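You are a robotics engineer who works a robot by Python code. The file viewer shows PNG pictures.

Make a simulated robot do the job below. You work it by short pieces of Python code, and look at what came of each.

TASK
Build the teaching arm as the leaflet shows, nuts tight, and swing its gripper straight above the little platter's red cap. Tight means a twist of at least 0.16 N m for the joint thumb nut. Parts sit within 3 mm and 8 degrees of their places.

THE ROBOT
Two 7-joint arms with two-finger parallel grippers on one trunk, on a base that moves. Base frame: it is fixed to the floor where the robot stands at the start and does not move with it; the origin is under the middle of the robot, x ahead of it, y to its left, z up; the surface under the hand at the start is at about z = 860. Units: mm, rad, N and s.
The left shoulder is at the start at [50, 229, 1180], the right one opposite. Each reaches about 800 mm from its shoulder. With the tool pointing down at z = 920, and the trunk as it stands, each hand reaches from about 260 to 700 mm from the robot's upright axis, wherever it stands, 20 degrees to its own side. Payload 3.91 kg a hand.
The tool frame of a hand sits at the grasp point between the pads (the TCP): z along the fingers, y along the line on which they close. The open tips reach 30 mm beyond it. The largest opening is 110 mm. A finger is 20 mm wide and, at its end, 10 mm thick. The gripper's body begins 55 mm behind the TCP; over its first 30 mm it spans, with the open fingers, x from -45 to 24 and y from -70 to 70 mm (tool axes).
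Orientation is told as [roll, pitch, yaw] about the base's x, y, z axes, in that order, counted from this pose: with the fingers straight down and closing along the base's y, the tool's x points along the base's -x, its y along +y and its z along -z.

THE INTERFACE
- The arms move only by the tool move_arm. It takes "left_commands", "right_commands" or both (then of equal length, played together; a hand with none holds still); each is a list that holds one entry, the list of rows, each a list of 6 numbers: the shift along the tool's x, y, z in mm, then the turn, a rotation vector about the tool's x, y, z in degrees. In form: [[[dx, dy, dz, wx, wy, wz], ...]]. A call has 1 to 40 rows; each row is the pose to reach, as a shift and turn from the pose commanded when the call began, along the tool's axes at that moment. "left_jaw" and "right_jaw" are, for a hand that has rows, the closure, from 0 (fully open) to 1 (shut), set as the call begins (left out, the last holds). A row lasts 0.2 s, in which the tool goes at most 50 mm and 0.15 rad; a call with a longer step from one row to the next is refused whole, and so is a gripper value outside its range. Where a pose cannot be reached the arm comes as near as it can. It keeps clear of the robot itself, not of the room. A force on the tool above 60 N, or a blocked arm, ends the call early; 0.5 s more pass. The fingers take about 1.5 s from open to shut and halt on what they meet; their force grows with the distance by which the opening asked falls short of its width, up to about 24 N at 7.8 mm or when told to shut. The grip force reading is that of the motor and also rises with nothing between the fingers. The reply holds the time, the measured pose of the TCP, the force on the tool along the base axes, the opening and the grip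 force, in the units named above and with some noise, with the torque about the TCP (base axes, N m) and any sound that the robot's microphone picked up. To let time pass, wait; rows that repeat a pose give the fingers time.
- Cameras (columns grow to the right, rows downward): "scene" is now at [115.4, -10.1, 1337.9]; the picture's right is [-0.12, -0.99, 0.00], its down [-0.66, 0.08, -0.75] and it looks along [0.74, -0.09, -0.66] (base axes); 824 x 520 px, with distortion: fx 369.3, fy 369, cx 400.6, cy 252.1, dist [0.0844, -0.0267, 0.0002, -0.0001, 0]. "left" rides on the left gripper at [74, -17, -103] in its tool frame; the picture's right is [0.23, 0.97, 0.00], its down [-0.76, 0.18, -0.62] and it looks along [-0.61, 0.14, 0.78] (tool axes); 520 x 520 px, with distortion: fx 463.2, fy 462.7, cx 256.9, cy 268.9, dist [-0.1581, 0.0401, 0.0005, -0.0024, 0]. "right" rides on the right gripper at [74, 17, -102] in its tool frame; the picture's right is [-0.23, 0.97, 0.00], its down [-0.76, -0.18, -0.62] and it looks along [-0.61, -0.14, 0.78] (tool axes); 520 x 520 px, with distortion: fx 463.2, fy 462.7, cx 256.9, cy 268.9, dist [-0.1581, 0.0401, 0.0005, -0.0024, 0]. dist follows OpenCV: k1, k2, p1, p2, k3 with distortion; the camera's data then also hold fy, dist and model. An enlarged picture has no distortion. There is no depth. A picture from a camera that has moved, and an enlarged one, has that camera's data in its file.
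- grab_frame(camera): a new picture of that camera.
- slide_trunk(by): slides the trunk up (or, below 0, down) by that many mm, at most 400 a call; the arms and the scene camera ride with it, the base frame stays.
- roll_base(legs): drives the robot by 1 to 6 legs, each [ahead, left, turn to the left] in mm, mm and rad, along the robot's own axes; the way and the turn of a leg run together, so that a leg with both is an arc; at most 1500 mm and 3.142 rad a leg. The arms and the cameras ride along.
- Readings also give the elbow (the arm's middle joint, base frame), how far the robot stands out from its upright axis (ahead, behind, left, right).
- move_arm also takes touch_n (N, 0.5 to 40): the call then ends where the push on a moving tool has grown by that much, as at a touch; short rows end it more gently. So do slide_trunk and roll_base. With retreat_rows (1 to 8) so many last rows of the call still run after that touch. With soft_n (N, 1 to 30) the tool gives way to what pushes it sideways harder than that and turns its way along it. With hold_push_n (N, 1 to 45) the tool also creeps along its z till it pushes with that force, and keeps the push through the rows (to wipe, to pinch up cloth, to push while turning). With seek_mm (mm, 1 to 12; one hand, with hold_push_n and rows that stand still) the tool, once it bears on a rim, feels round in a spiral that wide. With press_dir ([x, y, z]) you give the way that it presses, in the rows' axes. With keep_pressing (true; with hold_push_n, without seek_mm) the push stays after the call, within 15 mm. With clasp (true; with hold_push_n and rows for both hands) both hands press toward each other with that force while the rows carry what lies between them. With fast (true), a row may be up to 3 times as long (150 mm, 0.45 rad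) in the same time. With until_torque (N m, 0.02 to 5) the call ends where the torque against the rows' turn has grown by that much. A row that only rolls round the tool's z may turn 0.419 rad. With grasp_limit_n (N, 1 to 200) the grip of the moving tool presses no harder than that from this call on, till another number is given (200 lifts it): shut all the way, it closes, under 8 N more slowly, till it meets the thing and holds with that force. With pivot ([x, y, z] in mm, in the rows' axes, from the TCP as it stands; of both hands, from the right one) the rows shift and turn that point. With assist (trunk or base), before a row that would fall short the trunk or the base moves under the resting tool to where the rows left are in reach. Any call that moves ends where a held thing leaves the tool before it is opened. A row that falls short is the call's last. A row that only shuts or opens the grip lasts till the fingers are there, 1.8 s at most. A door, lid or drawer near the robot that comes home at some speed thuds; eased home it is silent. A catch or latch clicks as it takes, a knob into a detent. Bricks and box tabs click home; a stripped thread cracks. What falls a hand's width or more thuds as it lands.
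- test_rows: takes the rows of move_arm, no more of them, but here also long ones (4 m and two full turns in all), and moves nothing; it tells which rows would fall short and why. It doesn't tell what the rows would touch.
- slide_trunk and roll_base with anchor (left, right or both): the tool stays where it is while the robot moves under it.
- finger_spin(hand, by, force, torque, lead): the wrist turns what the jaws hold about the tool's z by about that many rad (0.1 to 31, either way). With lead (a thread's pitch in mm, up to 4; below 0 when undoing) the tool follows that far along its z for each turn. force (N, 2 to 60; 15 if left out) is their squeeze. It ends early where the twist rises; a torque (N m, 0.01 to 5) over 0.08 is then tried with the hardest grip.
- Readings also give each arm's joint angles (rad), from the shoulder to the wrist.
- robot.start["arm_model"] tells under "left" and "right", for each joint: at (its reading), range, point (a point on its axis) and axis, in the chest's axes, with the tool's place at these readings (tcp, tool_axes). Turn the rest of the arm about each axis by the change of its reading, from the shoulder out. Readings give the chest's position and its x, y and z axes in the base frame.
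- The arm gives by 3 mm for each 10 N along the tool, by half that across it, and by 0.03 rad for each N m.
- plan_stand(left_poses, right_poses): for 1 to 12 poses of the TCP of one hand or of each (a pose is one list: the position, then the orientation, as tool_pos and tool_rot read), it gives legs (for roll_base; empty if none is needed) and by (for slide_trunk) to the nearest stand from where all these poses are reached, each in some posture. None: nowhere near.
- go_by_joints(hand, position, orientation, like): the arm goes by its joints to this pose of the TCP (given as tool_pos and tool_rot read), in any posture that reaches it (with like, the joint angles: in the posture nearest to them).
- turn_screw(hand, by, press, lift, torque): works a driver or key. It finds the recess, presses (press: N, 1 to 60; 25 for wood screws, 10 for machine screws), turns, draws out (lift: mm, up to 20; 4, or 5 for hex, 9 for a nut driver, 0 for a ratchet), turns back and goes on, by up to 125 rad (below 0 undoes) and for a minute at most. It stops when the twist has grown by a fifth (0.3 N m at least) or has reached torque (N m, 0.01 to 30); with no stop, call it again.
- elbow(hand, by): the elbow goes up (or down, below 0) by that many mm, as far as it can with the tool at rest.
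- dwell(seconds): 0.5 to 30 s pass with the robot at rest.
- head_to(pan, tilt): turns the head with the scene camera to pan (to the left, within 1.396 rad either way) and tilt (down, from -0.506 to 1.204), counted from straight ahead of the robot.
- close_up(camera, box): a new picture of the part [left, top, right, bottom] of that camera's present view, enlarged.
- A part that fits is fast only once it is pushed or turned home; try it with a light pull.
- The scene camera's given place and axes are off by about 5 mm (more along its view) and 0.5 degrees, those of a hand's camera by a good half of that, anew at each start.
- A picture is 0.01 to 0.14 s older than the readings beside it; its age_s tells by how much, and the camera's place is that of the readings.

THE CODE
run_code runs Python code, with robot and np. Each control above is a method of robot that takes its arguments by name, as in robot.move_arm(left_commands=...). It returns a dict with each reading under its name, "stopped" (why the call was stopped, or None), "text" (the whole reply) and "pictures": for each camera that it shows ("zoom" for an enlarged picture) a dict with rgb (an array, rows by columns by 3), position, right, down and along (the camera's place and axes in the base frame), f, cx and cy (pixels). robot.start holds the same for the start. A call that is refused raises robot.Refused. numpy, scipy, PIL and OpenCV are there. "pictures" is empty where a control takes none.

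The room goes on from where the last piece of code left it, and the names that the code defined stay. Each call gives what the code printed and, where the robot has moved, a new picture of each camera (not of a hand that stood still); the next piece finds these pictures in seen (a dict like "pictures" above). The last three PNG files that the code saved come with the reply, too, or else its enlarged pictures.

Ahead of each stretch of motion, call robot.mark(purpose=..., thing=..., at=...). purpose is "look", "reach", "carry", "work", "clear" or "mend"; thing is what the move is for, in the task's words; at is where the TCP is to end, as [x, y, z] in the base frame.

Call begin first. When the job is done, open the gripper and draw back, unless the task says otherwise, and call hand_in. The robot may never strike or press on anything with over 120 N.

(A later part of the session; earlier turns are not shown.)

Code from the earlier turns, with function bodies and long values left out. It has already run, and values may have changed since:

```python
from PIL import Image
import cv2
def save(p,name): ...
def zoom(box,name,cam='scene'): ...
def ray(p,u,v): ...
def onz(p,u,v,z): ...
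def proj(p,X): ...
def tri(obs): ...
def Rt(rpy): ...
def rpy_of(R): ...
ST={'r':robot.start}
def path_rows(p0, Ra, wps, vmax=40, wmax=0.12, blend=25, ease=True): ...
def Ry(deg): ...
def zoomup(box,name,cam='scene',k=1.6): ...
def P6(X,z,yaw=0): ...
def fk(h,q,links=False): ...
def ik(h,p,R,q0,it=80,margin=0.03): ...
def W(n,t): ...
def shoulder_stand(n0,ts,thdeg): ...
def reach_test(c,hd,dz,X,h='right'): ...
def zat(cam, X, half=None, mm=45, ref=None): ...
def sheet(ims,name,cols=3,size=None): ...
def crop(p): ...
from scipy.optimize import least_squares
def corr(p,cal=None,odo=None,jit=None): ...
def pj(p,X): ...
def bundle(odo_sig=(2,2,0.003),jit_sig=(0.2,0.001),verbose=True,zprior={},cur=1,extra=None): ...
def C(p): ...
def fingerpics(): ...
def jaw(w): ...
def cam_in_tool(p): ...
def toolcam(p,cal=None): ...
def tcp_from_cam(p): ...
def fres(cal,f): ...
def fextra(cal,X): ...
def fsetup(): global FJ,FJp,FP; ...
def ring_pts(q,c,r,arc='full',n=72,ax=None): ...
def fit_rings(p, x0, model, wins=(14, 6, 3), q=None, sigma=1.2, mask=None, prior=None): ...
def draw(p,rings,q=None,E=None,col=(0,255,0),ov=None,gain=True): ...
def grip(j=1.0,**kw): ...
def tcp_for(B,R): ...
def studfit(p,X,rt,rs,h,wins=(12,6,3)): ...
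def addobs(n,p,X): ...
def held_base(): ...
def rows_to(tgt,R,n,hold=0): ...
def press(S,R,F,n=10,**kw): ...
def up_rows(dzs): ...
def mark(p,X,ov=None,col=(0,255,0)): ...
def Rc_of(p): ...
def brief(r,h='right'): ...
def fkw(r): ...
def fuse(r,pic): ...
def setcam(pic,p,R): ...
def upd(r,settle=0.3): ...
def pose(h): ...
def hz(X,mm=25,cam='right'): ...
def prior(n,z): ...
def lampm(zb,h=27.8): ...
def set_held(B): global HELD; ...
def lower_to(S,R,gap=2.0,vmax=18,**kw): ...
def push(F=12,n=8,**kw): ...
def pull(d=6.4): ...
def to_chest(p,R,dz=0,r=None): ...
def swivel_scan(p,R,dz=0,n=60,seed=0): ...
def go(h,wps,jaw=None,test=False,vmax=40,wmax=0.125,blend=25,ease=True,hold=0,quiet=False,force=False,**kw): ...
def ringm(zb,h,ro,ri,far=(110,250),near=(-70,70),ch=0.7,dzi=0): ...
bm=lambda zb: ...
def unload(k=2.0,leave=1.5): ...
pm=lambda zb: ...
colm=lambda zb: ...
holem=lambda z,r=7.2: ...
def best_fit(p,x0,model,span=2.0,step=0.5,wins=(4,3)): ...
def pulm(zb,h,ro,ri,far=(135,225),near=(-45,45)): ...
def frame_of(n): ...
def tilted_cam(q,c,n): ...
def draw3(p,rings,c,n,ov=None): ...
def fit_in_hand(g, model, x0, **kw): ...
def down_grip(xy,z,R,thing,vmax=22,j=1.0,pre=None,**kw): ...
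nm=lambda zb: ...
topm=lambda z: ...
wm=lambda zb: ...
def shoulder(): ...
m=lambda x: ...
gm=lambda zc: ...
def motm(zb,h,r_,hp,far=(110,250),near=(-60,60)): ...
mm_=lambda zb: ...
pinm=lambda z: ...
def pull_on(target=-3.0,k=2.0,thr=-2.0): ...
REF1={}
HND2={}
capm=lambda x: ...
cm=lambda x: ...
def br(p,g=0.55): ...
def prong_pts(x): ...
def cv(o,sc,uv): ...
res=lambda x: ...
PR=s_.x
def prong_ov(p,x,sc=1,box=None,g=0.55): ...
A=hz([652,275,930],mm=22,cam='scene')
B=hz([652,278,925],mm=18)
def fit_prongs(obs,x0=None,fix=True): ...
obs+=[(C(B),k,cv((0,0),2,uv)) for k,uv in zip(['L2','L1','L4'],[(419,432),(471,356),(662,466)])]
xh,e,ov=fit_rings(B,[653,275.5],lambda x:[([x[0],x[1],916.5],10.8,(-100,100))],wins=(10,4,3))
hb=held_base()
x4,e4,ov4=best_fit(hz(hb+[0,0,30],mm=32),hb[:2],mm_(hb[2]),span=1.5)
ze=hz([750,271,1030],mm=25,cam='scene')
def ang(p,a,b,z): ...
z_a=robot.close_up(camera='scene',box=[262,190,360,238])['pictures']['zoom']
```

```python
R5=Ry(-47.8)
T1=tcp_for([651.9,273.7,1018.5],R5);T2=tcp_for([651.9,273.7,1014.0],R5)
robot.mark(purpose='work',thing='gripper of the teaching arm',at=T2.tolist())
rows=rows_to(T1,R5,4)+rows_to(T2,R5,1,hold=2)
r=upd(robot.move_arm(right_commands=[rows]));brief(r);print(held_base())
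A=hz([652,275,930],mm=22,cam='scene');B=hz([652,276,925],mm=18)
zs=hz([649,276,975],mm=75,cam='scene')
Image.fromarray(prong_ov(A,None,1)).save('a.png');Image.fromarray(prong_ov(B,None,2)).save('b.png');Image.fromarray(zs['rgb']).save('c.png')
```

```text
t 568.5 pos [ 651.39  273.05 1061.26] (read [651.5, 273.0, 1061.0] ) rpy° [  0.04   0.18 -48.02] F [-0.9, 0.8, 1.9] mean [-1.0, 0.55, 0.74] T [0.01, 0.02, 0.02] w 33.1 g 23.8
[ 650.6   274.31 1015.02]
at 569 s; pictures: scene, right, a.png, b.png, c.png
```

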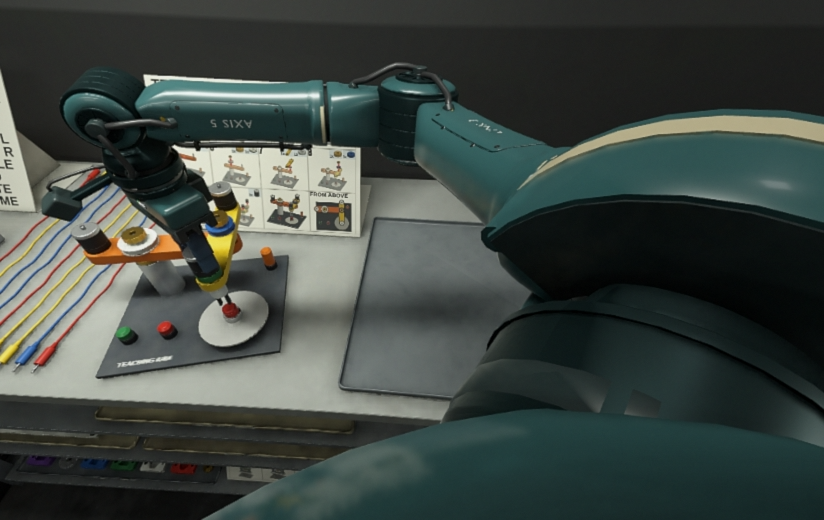

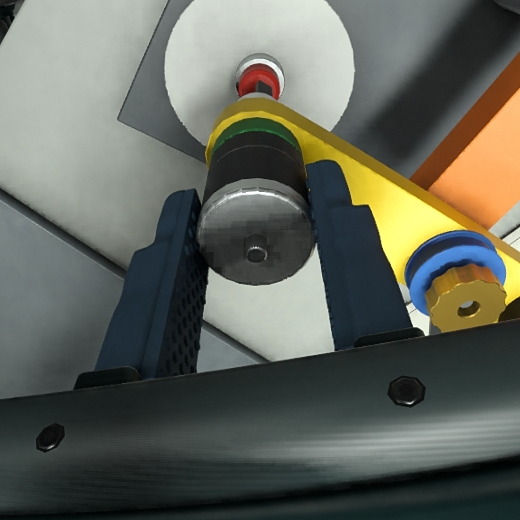

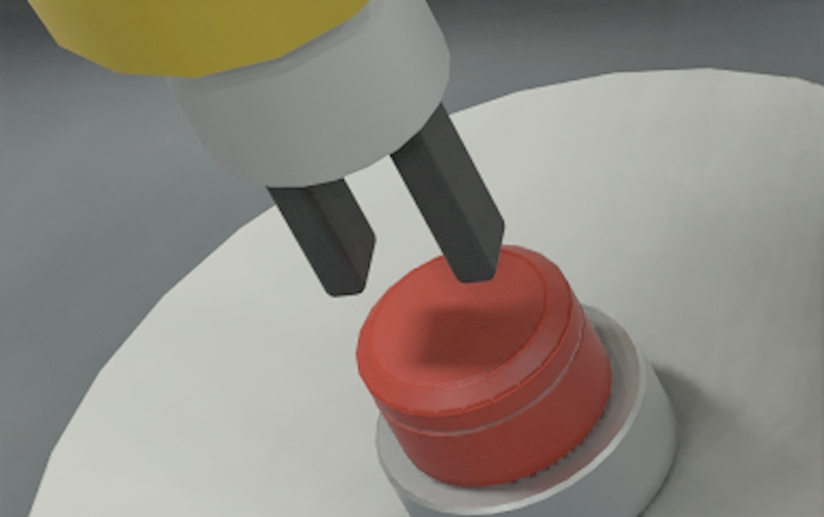

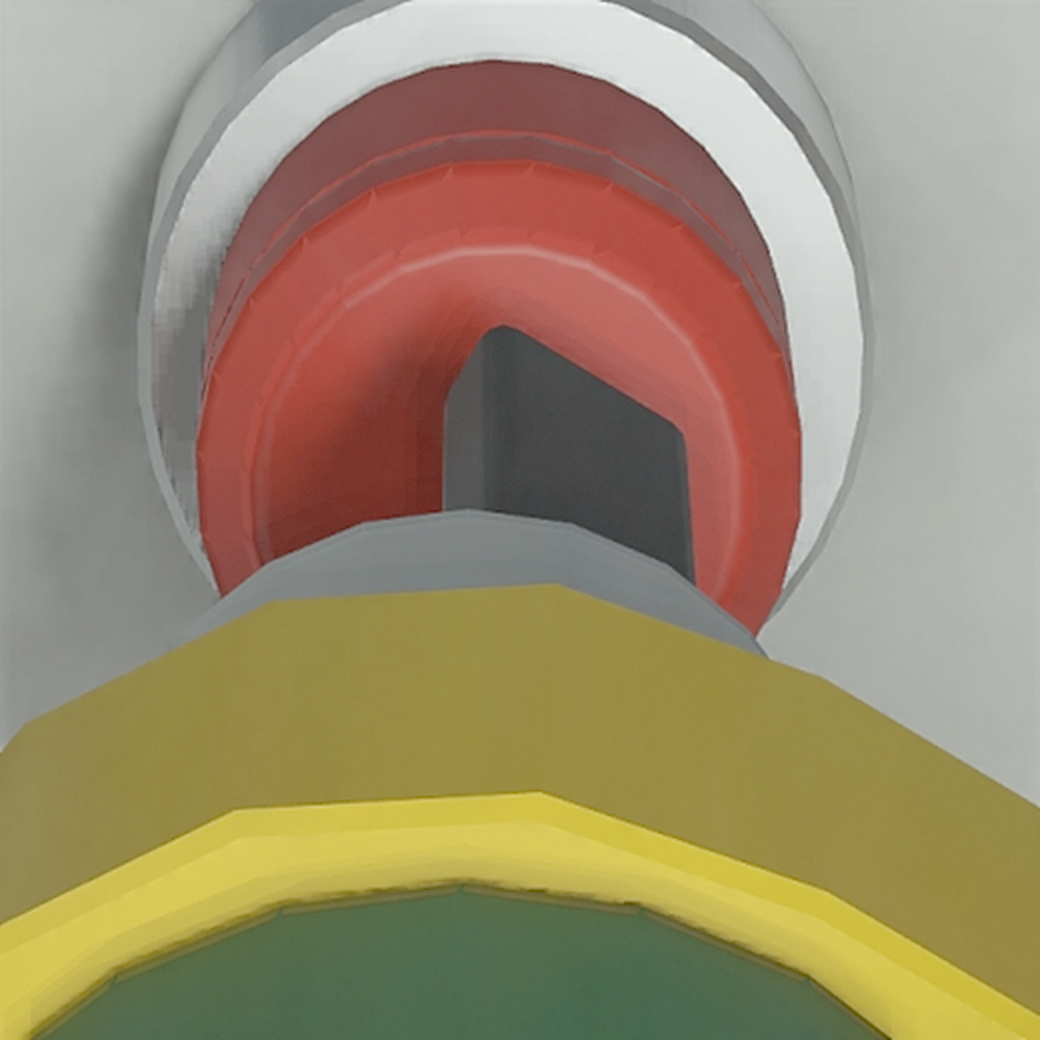

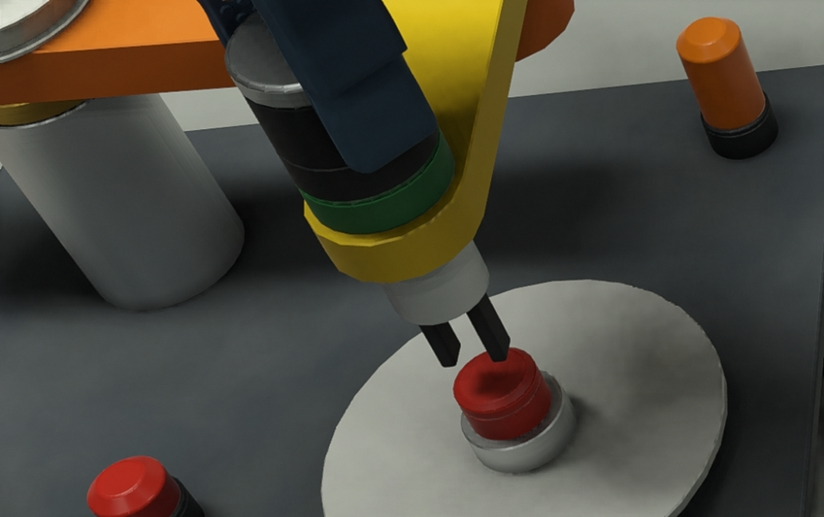

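```python
obs=[(C(A),k,np.array(uv,float)) for k,uv in zip(['L1','L2','L3','R1','R2','R3'],[(329,297),(363,293),(377,238),(459,283),(493,279),(506,229)])]
obs+=[(C(B),k,cv((0,0),2,uv)) for k,uv in zip(['L2','L1','L4'],[(446,396),(494,318),(684,428)])]
Xp=fit_prongs(obs)
print(ang(A,(346,295),(476,281),Xp[2]))
print('cap scene',onz(C(A),458,318,918))
xh,e,ov=fit_rings(B,[652.5,275.3],lambda x:[([x[0],x[1],916.5],10.8,(-100,100))],wins=(10,4,3))
print('cap hand',xh,e)
hb=held_base()
x4,e4,ov4=best_fit(hz(hb+[0,0,30],mm=32),hb[:2],mm_(hb[2]),span=1.5);print('motor',x4,hb)
zc=hz([651,274,1005],mm=30,cam='scene')
xc,ec,ovc=fit_rings(zc,[651,274,hb[2]],lambda x:[([x[0],x[1],x[2]-11.6],16.83,(-80,80)),([x[0],x[1],x[2]-1.2],16.83,(-80,80))],wins=(10,5,3),prior=lambda x:[(x[2]-hb[2])*20])
print('collar scene',xc,ec)
sheet([ov,ovc],'a.png',cols=2)
```

```text
prongs [651.02 274.55 930.  ] deg -0.3819249902082751 res [-3.7  6.8 -2.9  6.4 -5.6  4.7 -0.4  3.7  0.2  3.3 -2.6 -3.1  1.6 11.   2.4  3.1  1.6  2.3]
(np.float64(-91.92756970485699), np.float64(13.027346671047361))
cap scene [652.79 274.31 918.  ]
cap hand [651.82 275.  ] 0.3542003297229952
motor [650.84 274.27] [ 650.6   274.31 1015.02]
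collar scene [ 650.1   272.69 1015.03] 0.8469633296154782
at 569 s; pictures: a.png
```

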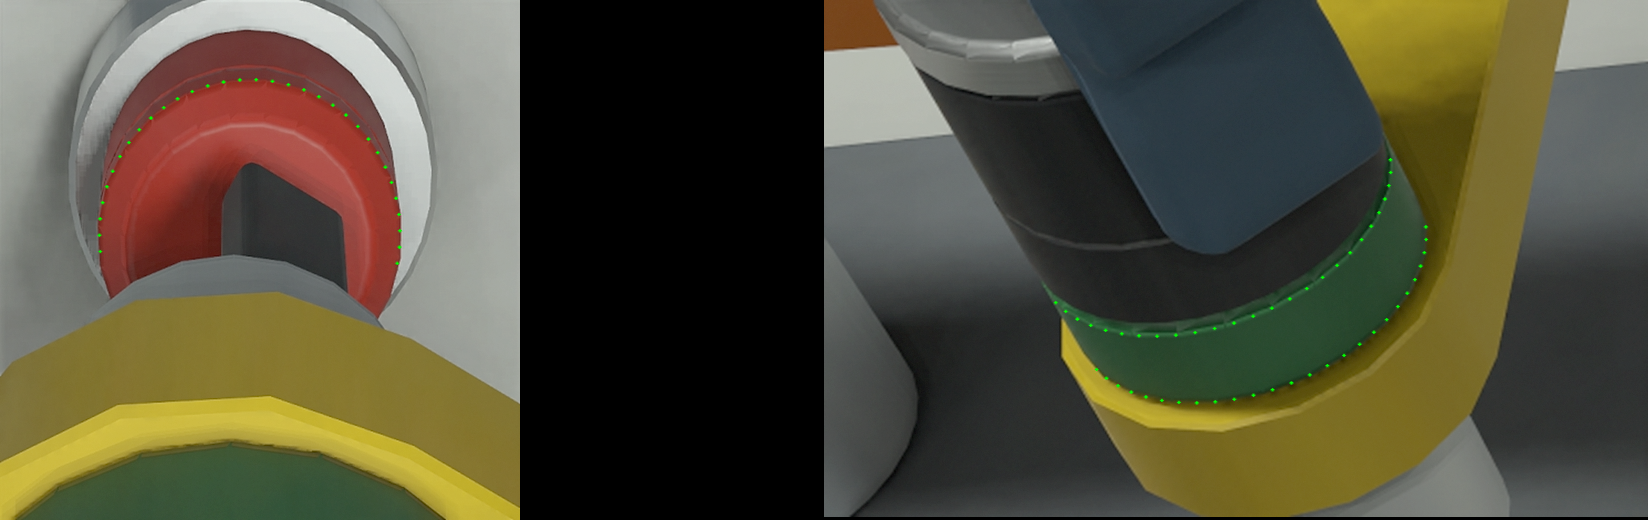

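```python
robot.mark(purpose='clear',thing='motor',at=[635,250,1150])
r=grip(jaw(56))
A=hz([652,275,930],mm=22,cam='scene');B=hz([652,276,925],mm=18)
zc=hz([651,274,1005],mm=30,cam='scene')
zm=hz([651,274,1040],mm=32)
Image.fromarray(prong_ov(A,None,1)).save('a.png');Image.fromarray(prong_ov(B,None,2)).save('b.png');sheet([zc['rgb'],zm['rgb']],'c.png',cols=2)
```

```text
t 569.3 pos [ 652.58  272.72 1060.06] (read [652.0, 272.5, 1059.7] ) rpy° [ -0.     0.2  -48.03] F [0.8, -0.1, -0.3] mean [-0.34, 0.3, 0.56] T [-0.03, -0.01, 0.0] w 56.5 g 0.0
at 569 s; pictures: scene, right, a.png, b.png, c.png
```

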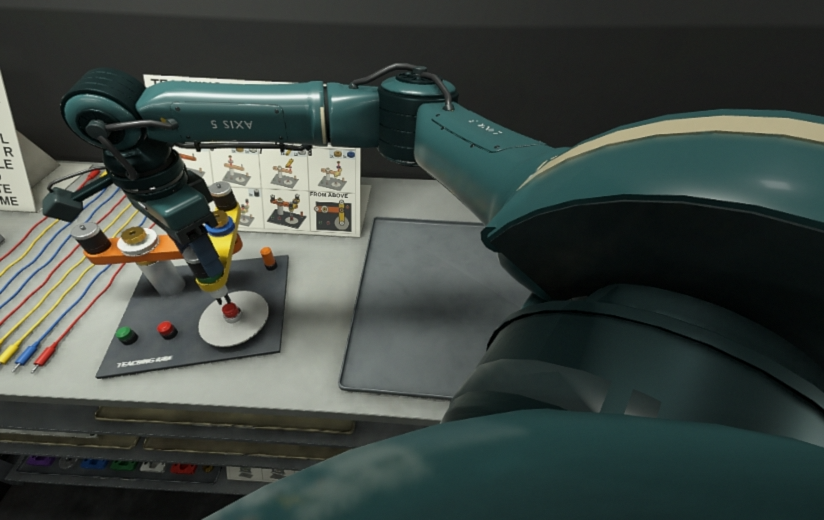

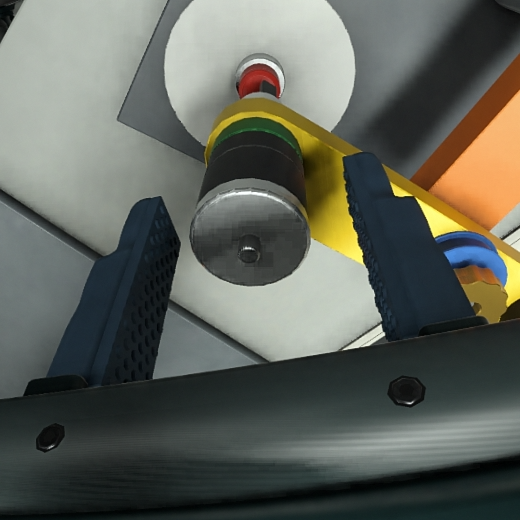

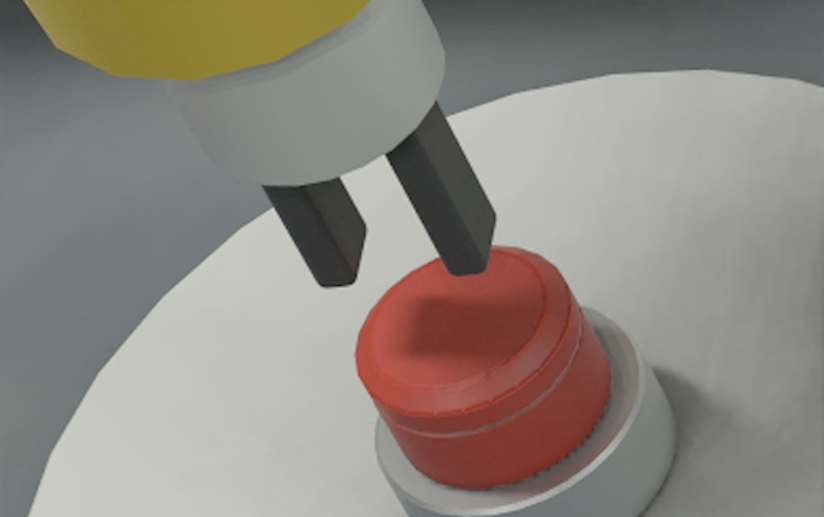

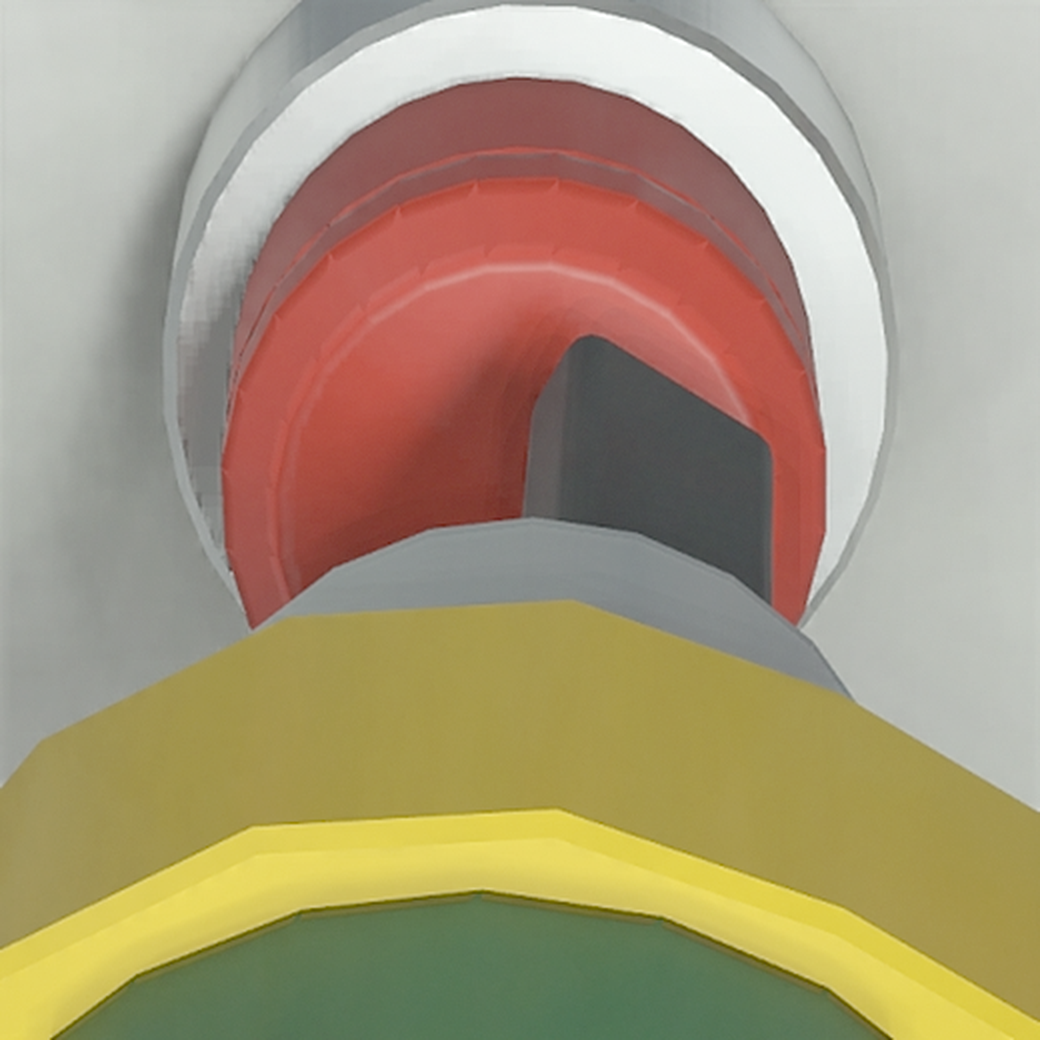

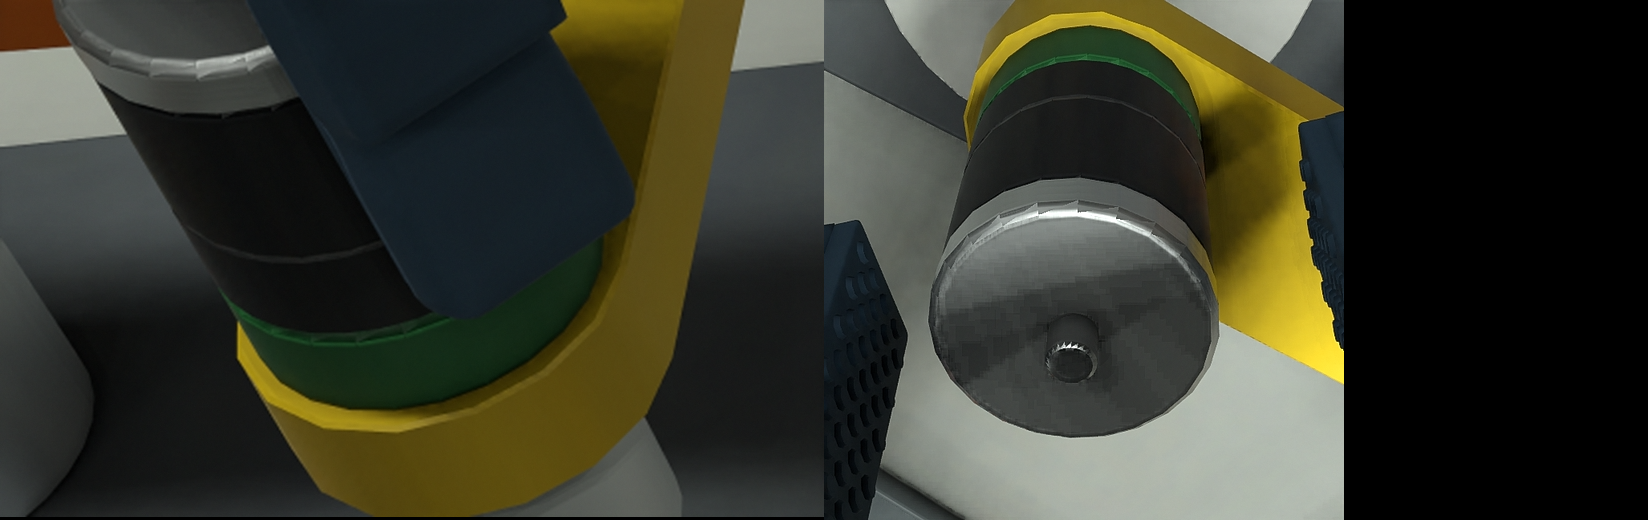

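```python
def lat(p,X):
    d=np.array(X)[:2]-C(p)['position'][:2];d/=np.linalg.norm(d);return np.array([-d[1],d[0]])
capS=onz(C(A),457,319,918)[:2]
capH,e,ov=fit_rings(B,[652.8,275.3],lambda x:[([x[0],x[1],916.5],10.8,(-100,100))],wins=(14,5,3))
ls=lat(A,capS);lh=lat(B,capH)
def off(S_,H_): return np.linalg.solve(np.array([ls,lh]),[ls@(S_-capS),lh@(H_-capH)])
for z in (929,931):
    tS=onz(C(A),(320+497+368+449)/4,(288+216+229+275)/4,z)[:2]
    tH=onz(C(B),*cv((0,0),2,((533+770)/2,(404+436)/2)),z)[:2]-6.6*np.array([0.02,1])
    print('tips',z,tS,tH,off(tS,tH))
zc0=1013.0
xc,ec,ovc=fit_rings(zc,[651,273],lambda x:[([x[0],x[1],zc0-11.6],16.83,(-80,80))],wins=(10,5,3))
xh2,eh,ovh=fit_rings(zm,[651,274],lambda x:[([x[0],x[1],zc0-11.6],16.83,(-55,55))],wins=(8,4,3))
print('cap',capS,capH,'collar',xc,xh2,off(xc,xh2))
xt_,et_,ovt=best_fit(zm,[650,273],lambda x:[([x[0],x[1],zc0+40.24],3.0,(-80,80)),([x[0],x[1],zc0+45.39],2.2,'full'),([x[0],x[1],zc0+39],16.86,(140,220))],span=2)
print('motor top (hand)',xt_,xt_-capH)
sheet([ov,ovc,ovh,ovt],'a.png',cols=2)
```

```text
tips 929 [653.74 275.83] [653.52 275.81] [0.48 1.23]
tips 931 [652.12 274.94] [653.2  276.31] [0.45 1.21]
cap [652.8  274.35] [652.86 274.91] collar [650.73 273.22] [651.64 273.77] [-1.42 -0.78]
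motor top (hand) [650.71 272.26] [-2.15 -2.64]
at 569 s; pictures: a.png
```

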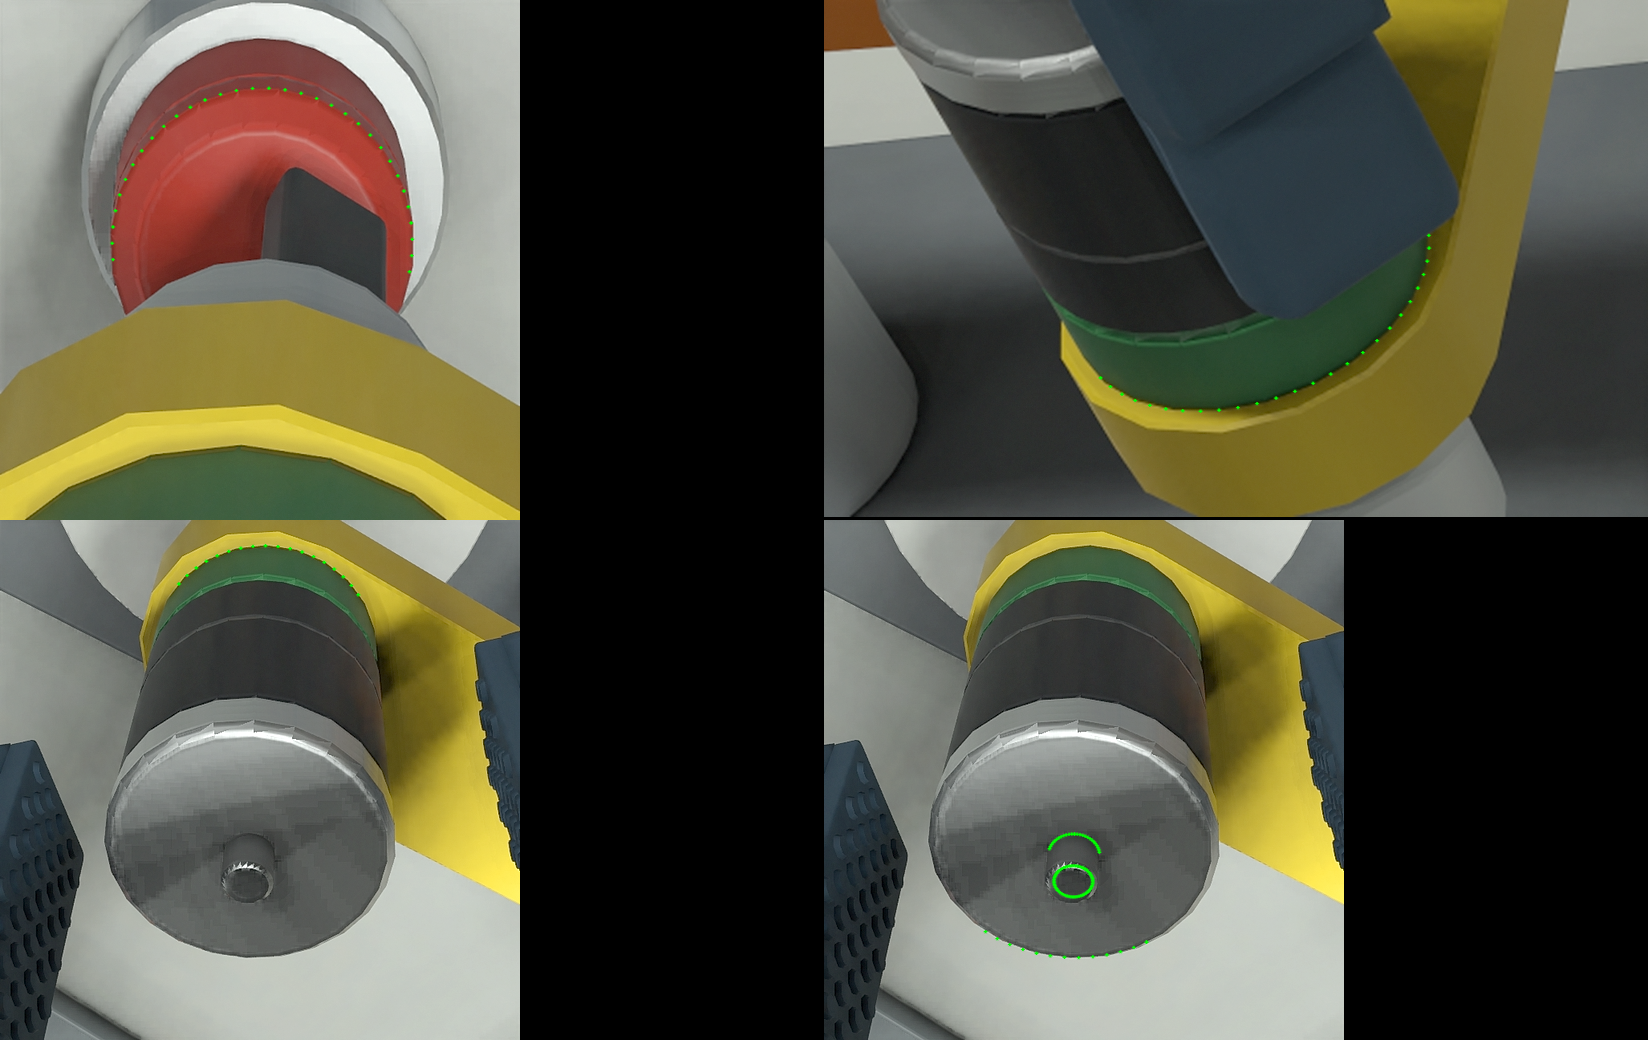

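```python
p0,Ra=pose('right')
E=np.array([640,-40,1130.])
robot.mark(purpose='clear',thing='teaching arm',at=E.tolist())
r=go('right',[(p0+[0,0,70],R5),(E,R5)],vmax=38,jaw=0.0,blend=22)
A2_=hz([652,275,930],mm=22,cam='scene')
W=hz([720,340,965],mm=135,cam='scene')
Image.fromarray(prong_ov(A2_,None,1)).save('a.png');Image.fromarray(W['rgb']).resize((1648,int(2*W['rgb'].shape[0])),Image.LANCZOS).save('b.png')
```

```text
t 572.3 pos [ 639.43  -42.7  1130.09] (read [639.7, -42.8, 1130.4] ) rpy° [ -0.09  -0.15 -47.44] F [0.7, -0.6, -0.1] mean None T [-0.02, 0.02, -0.03] w 109.4 g 0.1
at 572 s; pictures: scene, right, a.png, b.png
```

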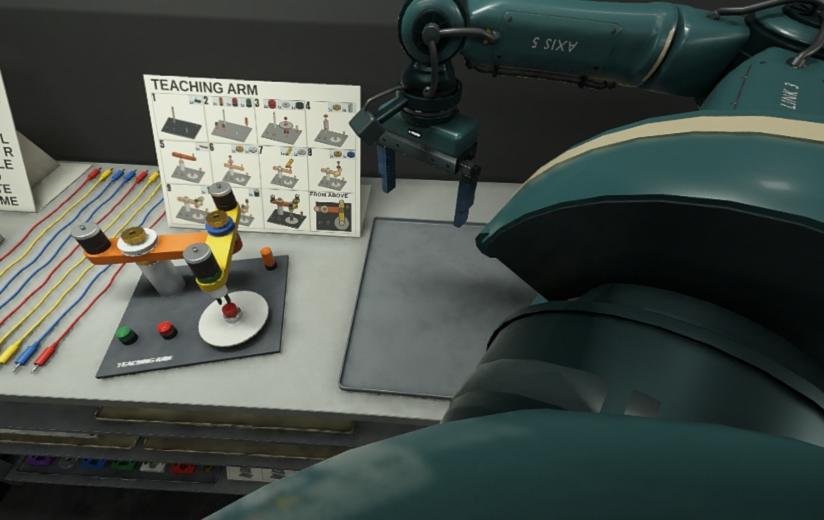

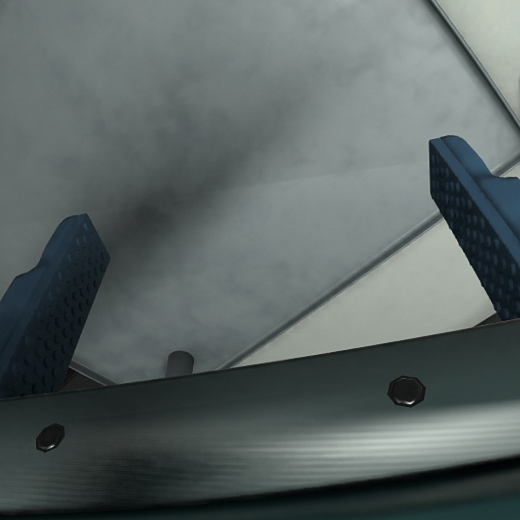

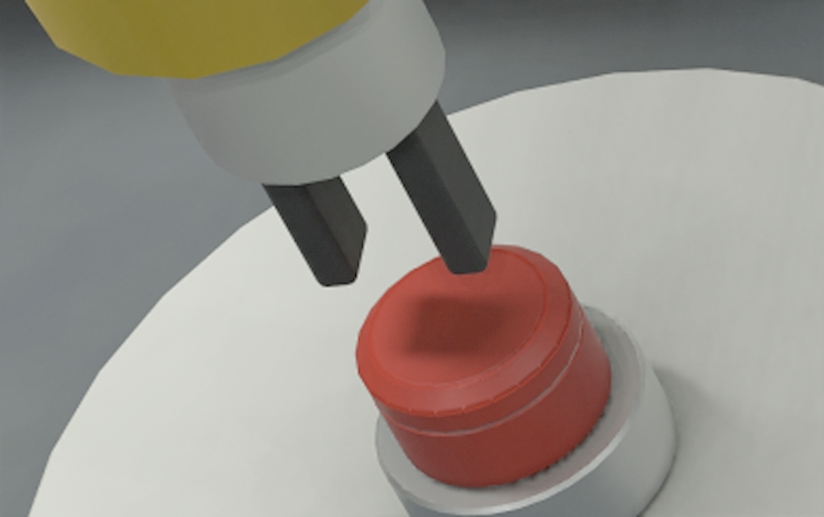

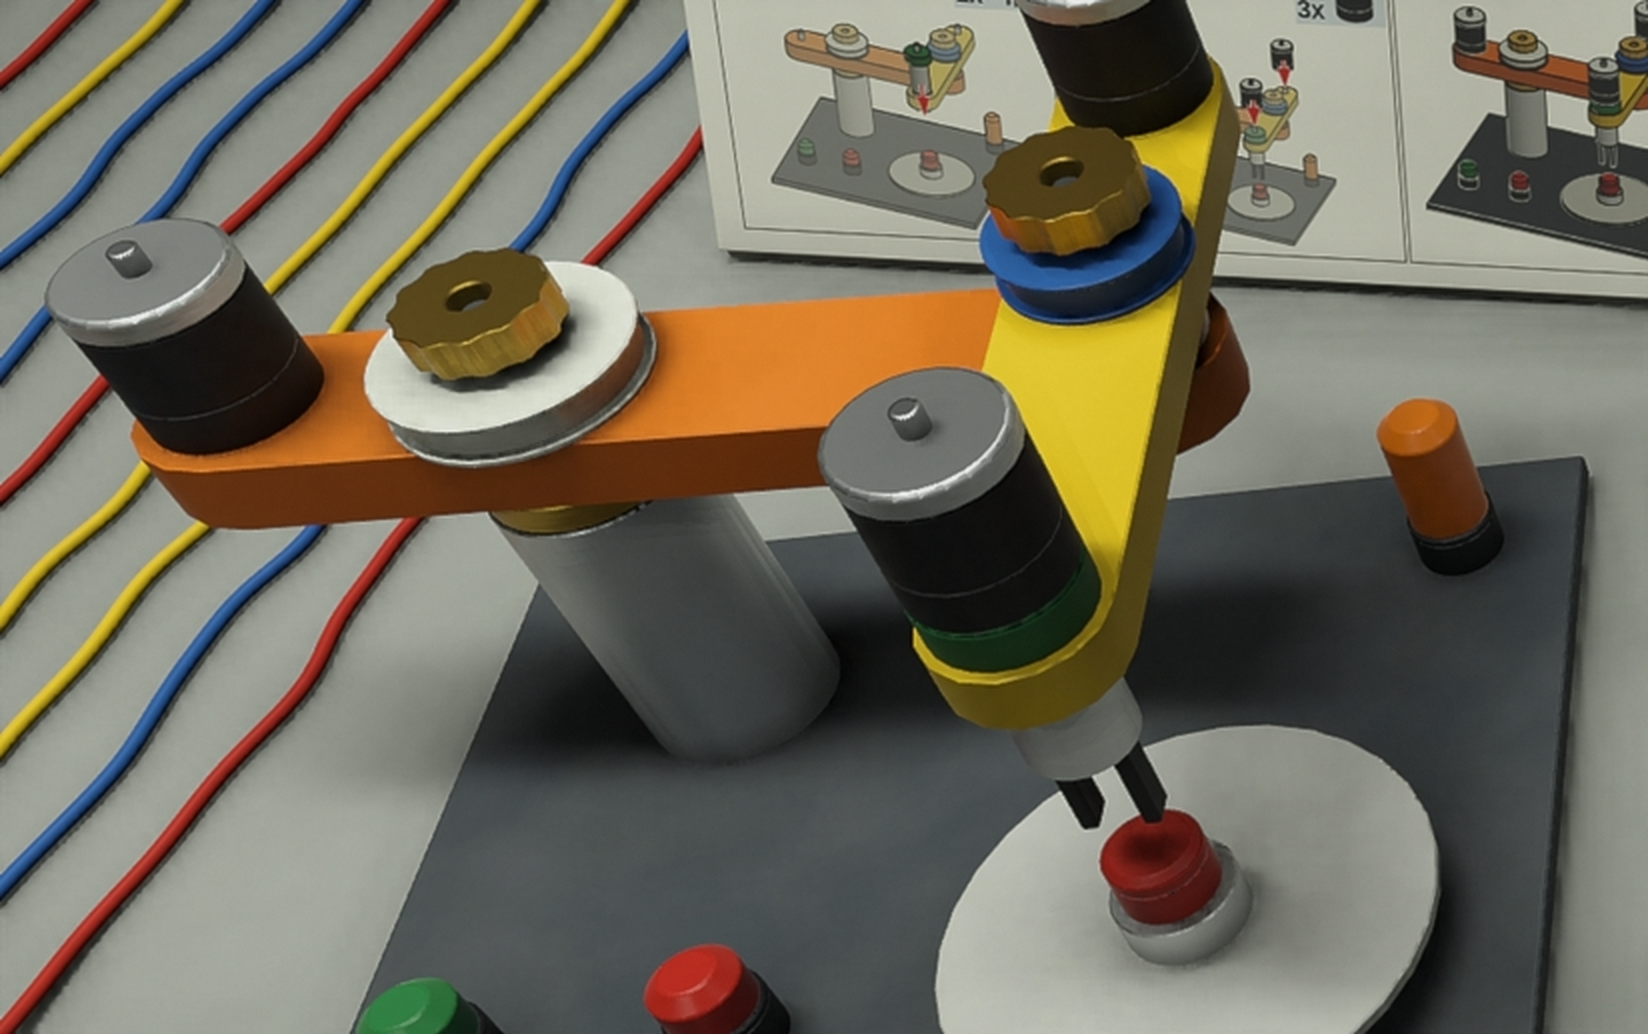

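```python
r=robot.dwell(seconds=4)
A3_=hz([652,275,930],mm=22,cam='scene')
def tmatch(a,b,box):
    t=cv2.cvtColor(a[box[1]:box[3],box[0]:box[2]],cv2.COLOR_RGB2GRAY);m=cv2.matchTemplate(cv2.cvtColor(b,cv2.COLOR_RGB2GRAY),t,cv2.TM_CCOEFF_NORMED)
    l=cv2.minMaxLoc(m)[3];return l[0]-box[0],l[1]-box[1]
print('prong shift px',tmatch(A['rgb'],A3_['rgb'],(250,150,380,300)),'cap shift px',tmatch(A['rgb'],A3_['rgb'],(350,330,640,500)))
za=robot.close_up(camera='scene',box=[145,85,262,195])['pictures']['zoom']
zb=robot.close_up(camera='scene',box=[250,88,365,195])['pictures']['zoom']
for z,n in ((za,'a.png'),(zb,'b.png')):
    im=Image.fromarray(z['rgb']);im.resize((int(im.width*1.6),int(im.height*1.6)),Image.LANCZOS).save(n)
```

```text
prong shift px (0, 0) cap shift px (0, 0)
at 576 s; pictures: scene, a.png, b.png
```

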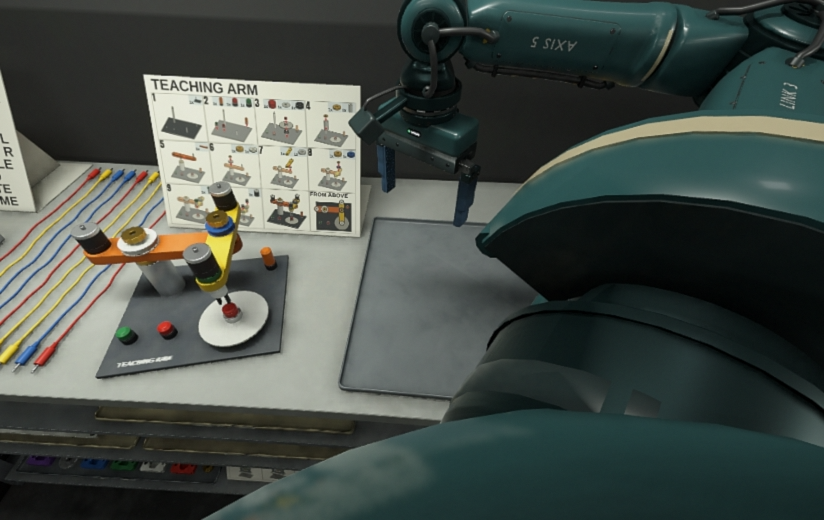

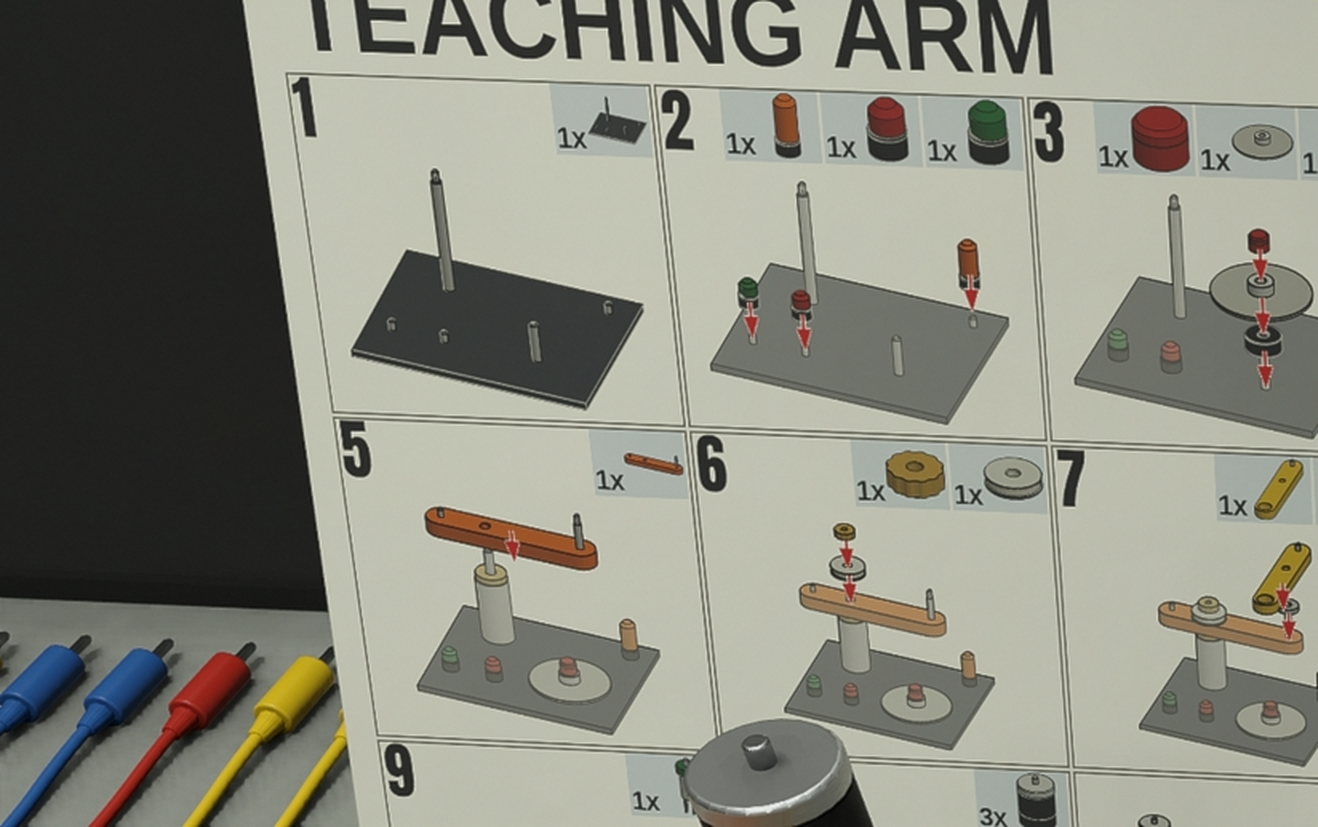

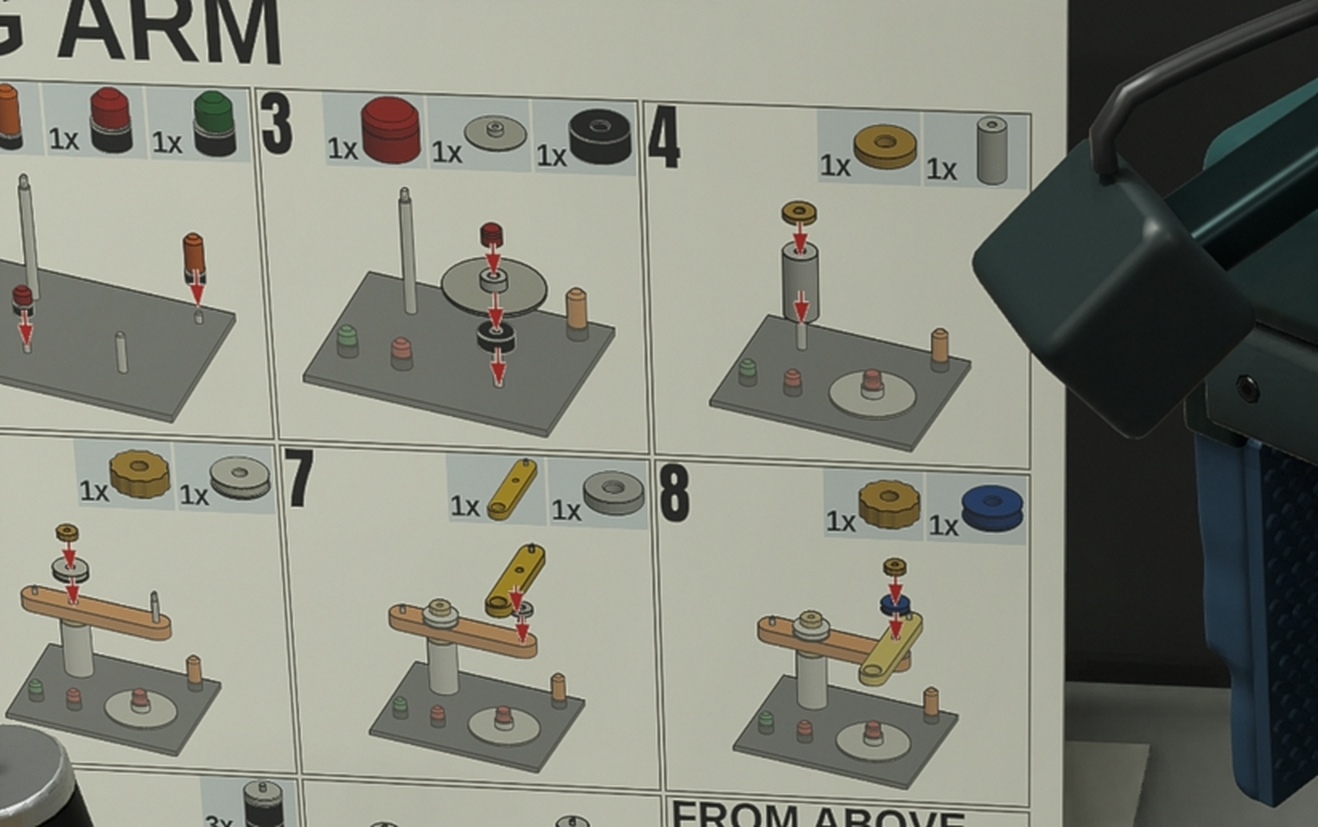

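```python
n1=hz([755,401.5,998],mm=28,cam='scene');n2=hz([752,271,1015],mm=30,cam='scene')
sheet([br(n1,0.7),br(n2,0.7)],'a.png',cols=2)
print(onz(C(n1),0,0,0) is not None, ST['r']['right_width'], ST['r']['left_width'])
```

```text
True 109.4 110.0
at 576 s; pictures: a.png
```

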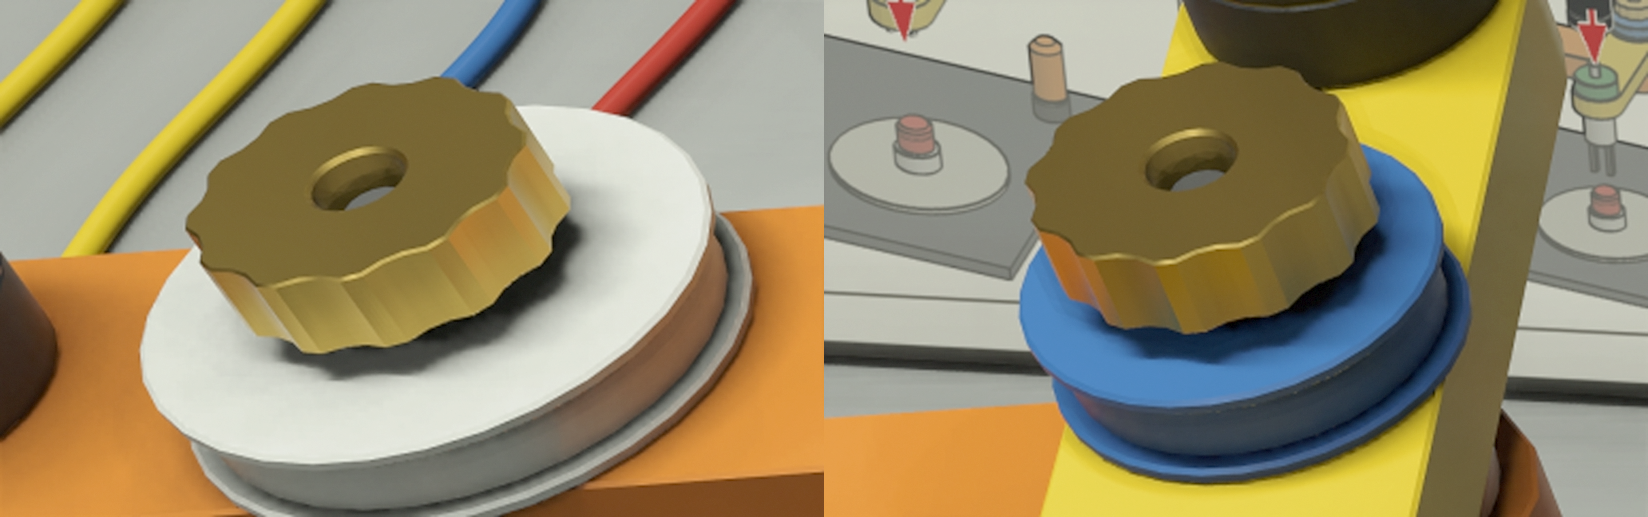

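```python
def zon(p,uv,xy):
    o,d=ray(C(p),*uv);t=((np.array(xy)-o[:2])@d[:2])/(d[:2]@d[:2]);return o+t*d
# post nut
top=zon(n1,(359,178),(754.9,401.4));print('post nut top',top)
xw,e,ov=fit_rings(n1,[top[0],top[1],996,25],lambda x:[([top[0],top[1],x[2]],x[3],(-110,110))],wins=(20,8,4));print('white pulley top',xw,e)
for dz in (0,-9,-11,-13):
    ov=draw(n1,[([top[0],top[1],top[2]+dz],16,(-80,80))],ov=ov,col=(255,0,0))
top2=onz(C(n2),1191-824,160,1030);print(top2)
xb,e,ov2=fit_rings(n2,[top2[0],top2[1],1017,20],lambda x:[([top2[0],top2[1],x[2]],x[3],(-110,110))],wins=(20,8,4));print('blue pulley top',xb,e)
sheet([ov,ov2],'a.png',cols=2)
zl_=robot.close_up(camera='scene',box=[268,196,308,221])['pictures']['zoom']
Image.fromarray(br(zl_,0.7)).resize((1648,2*zl_['rgb'].shape[0]),Image.LANCZOS).save('b.png')
```

```text
post nut top [ 755.1   401.1  1009.66]
white pulley top [  755.1  80749.65   994.47    26.84] 1.0319110435760275
[ 750.28  269.98 1030.  ]
blue pulley top [  750.28 35150.31  1015.68    21.78] 0.7078253722432135
at 576 s; pictures: a.png, b.png
```

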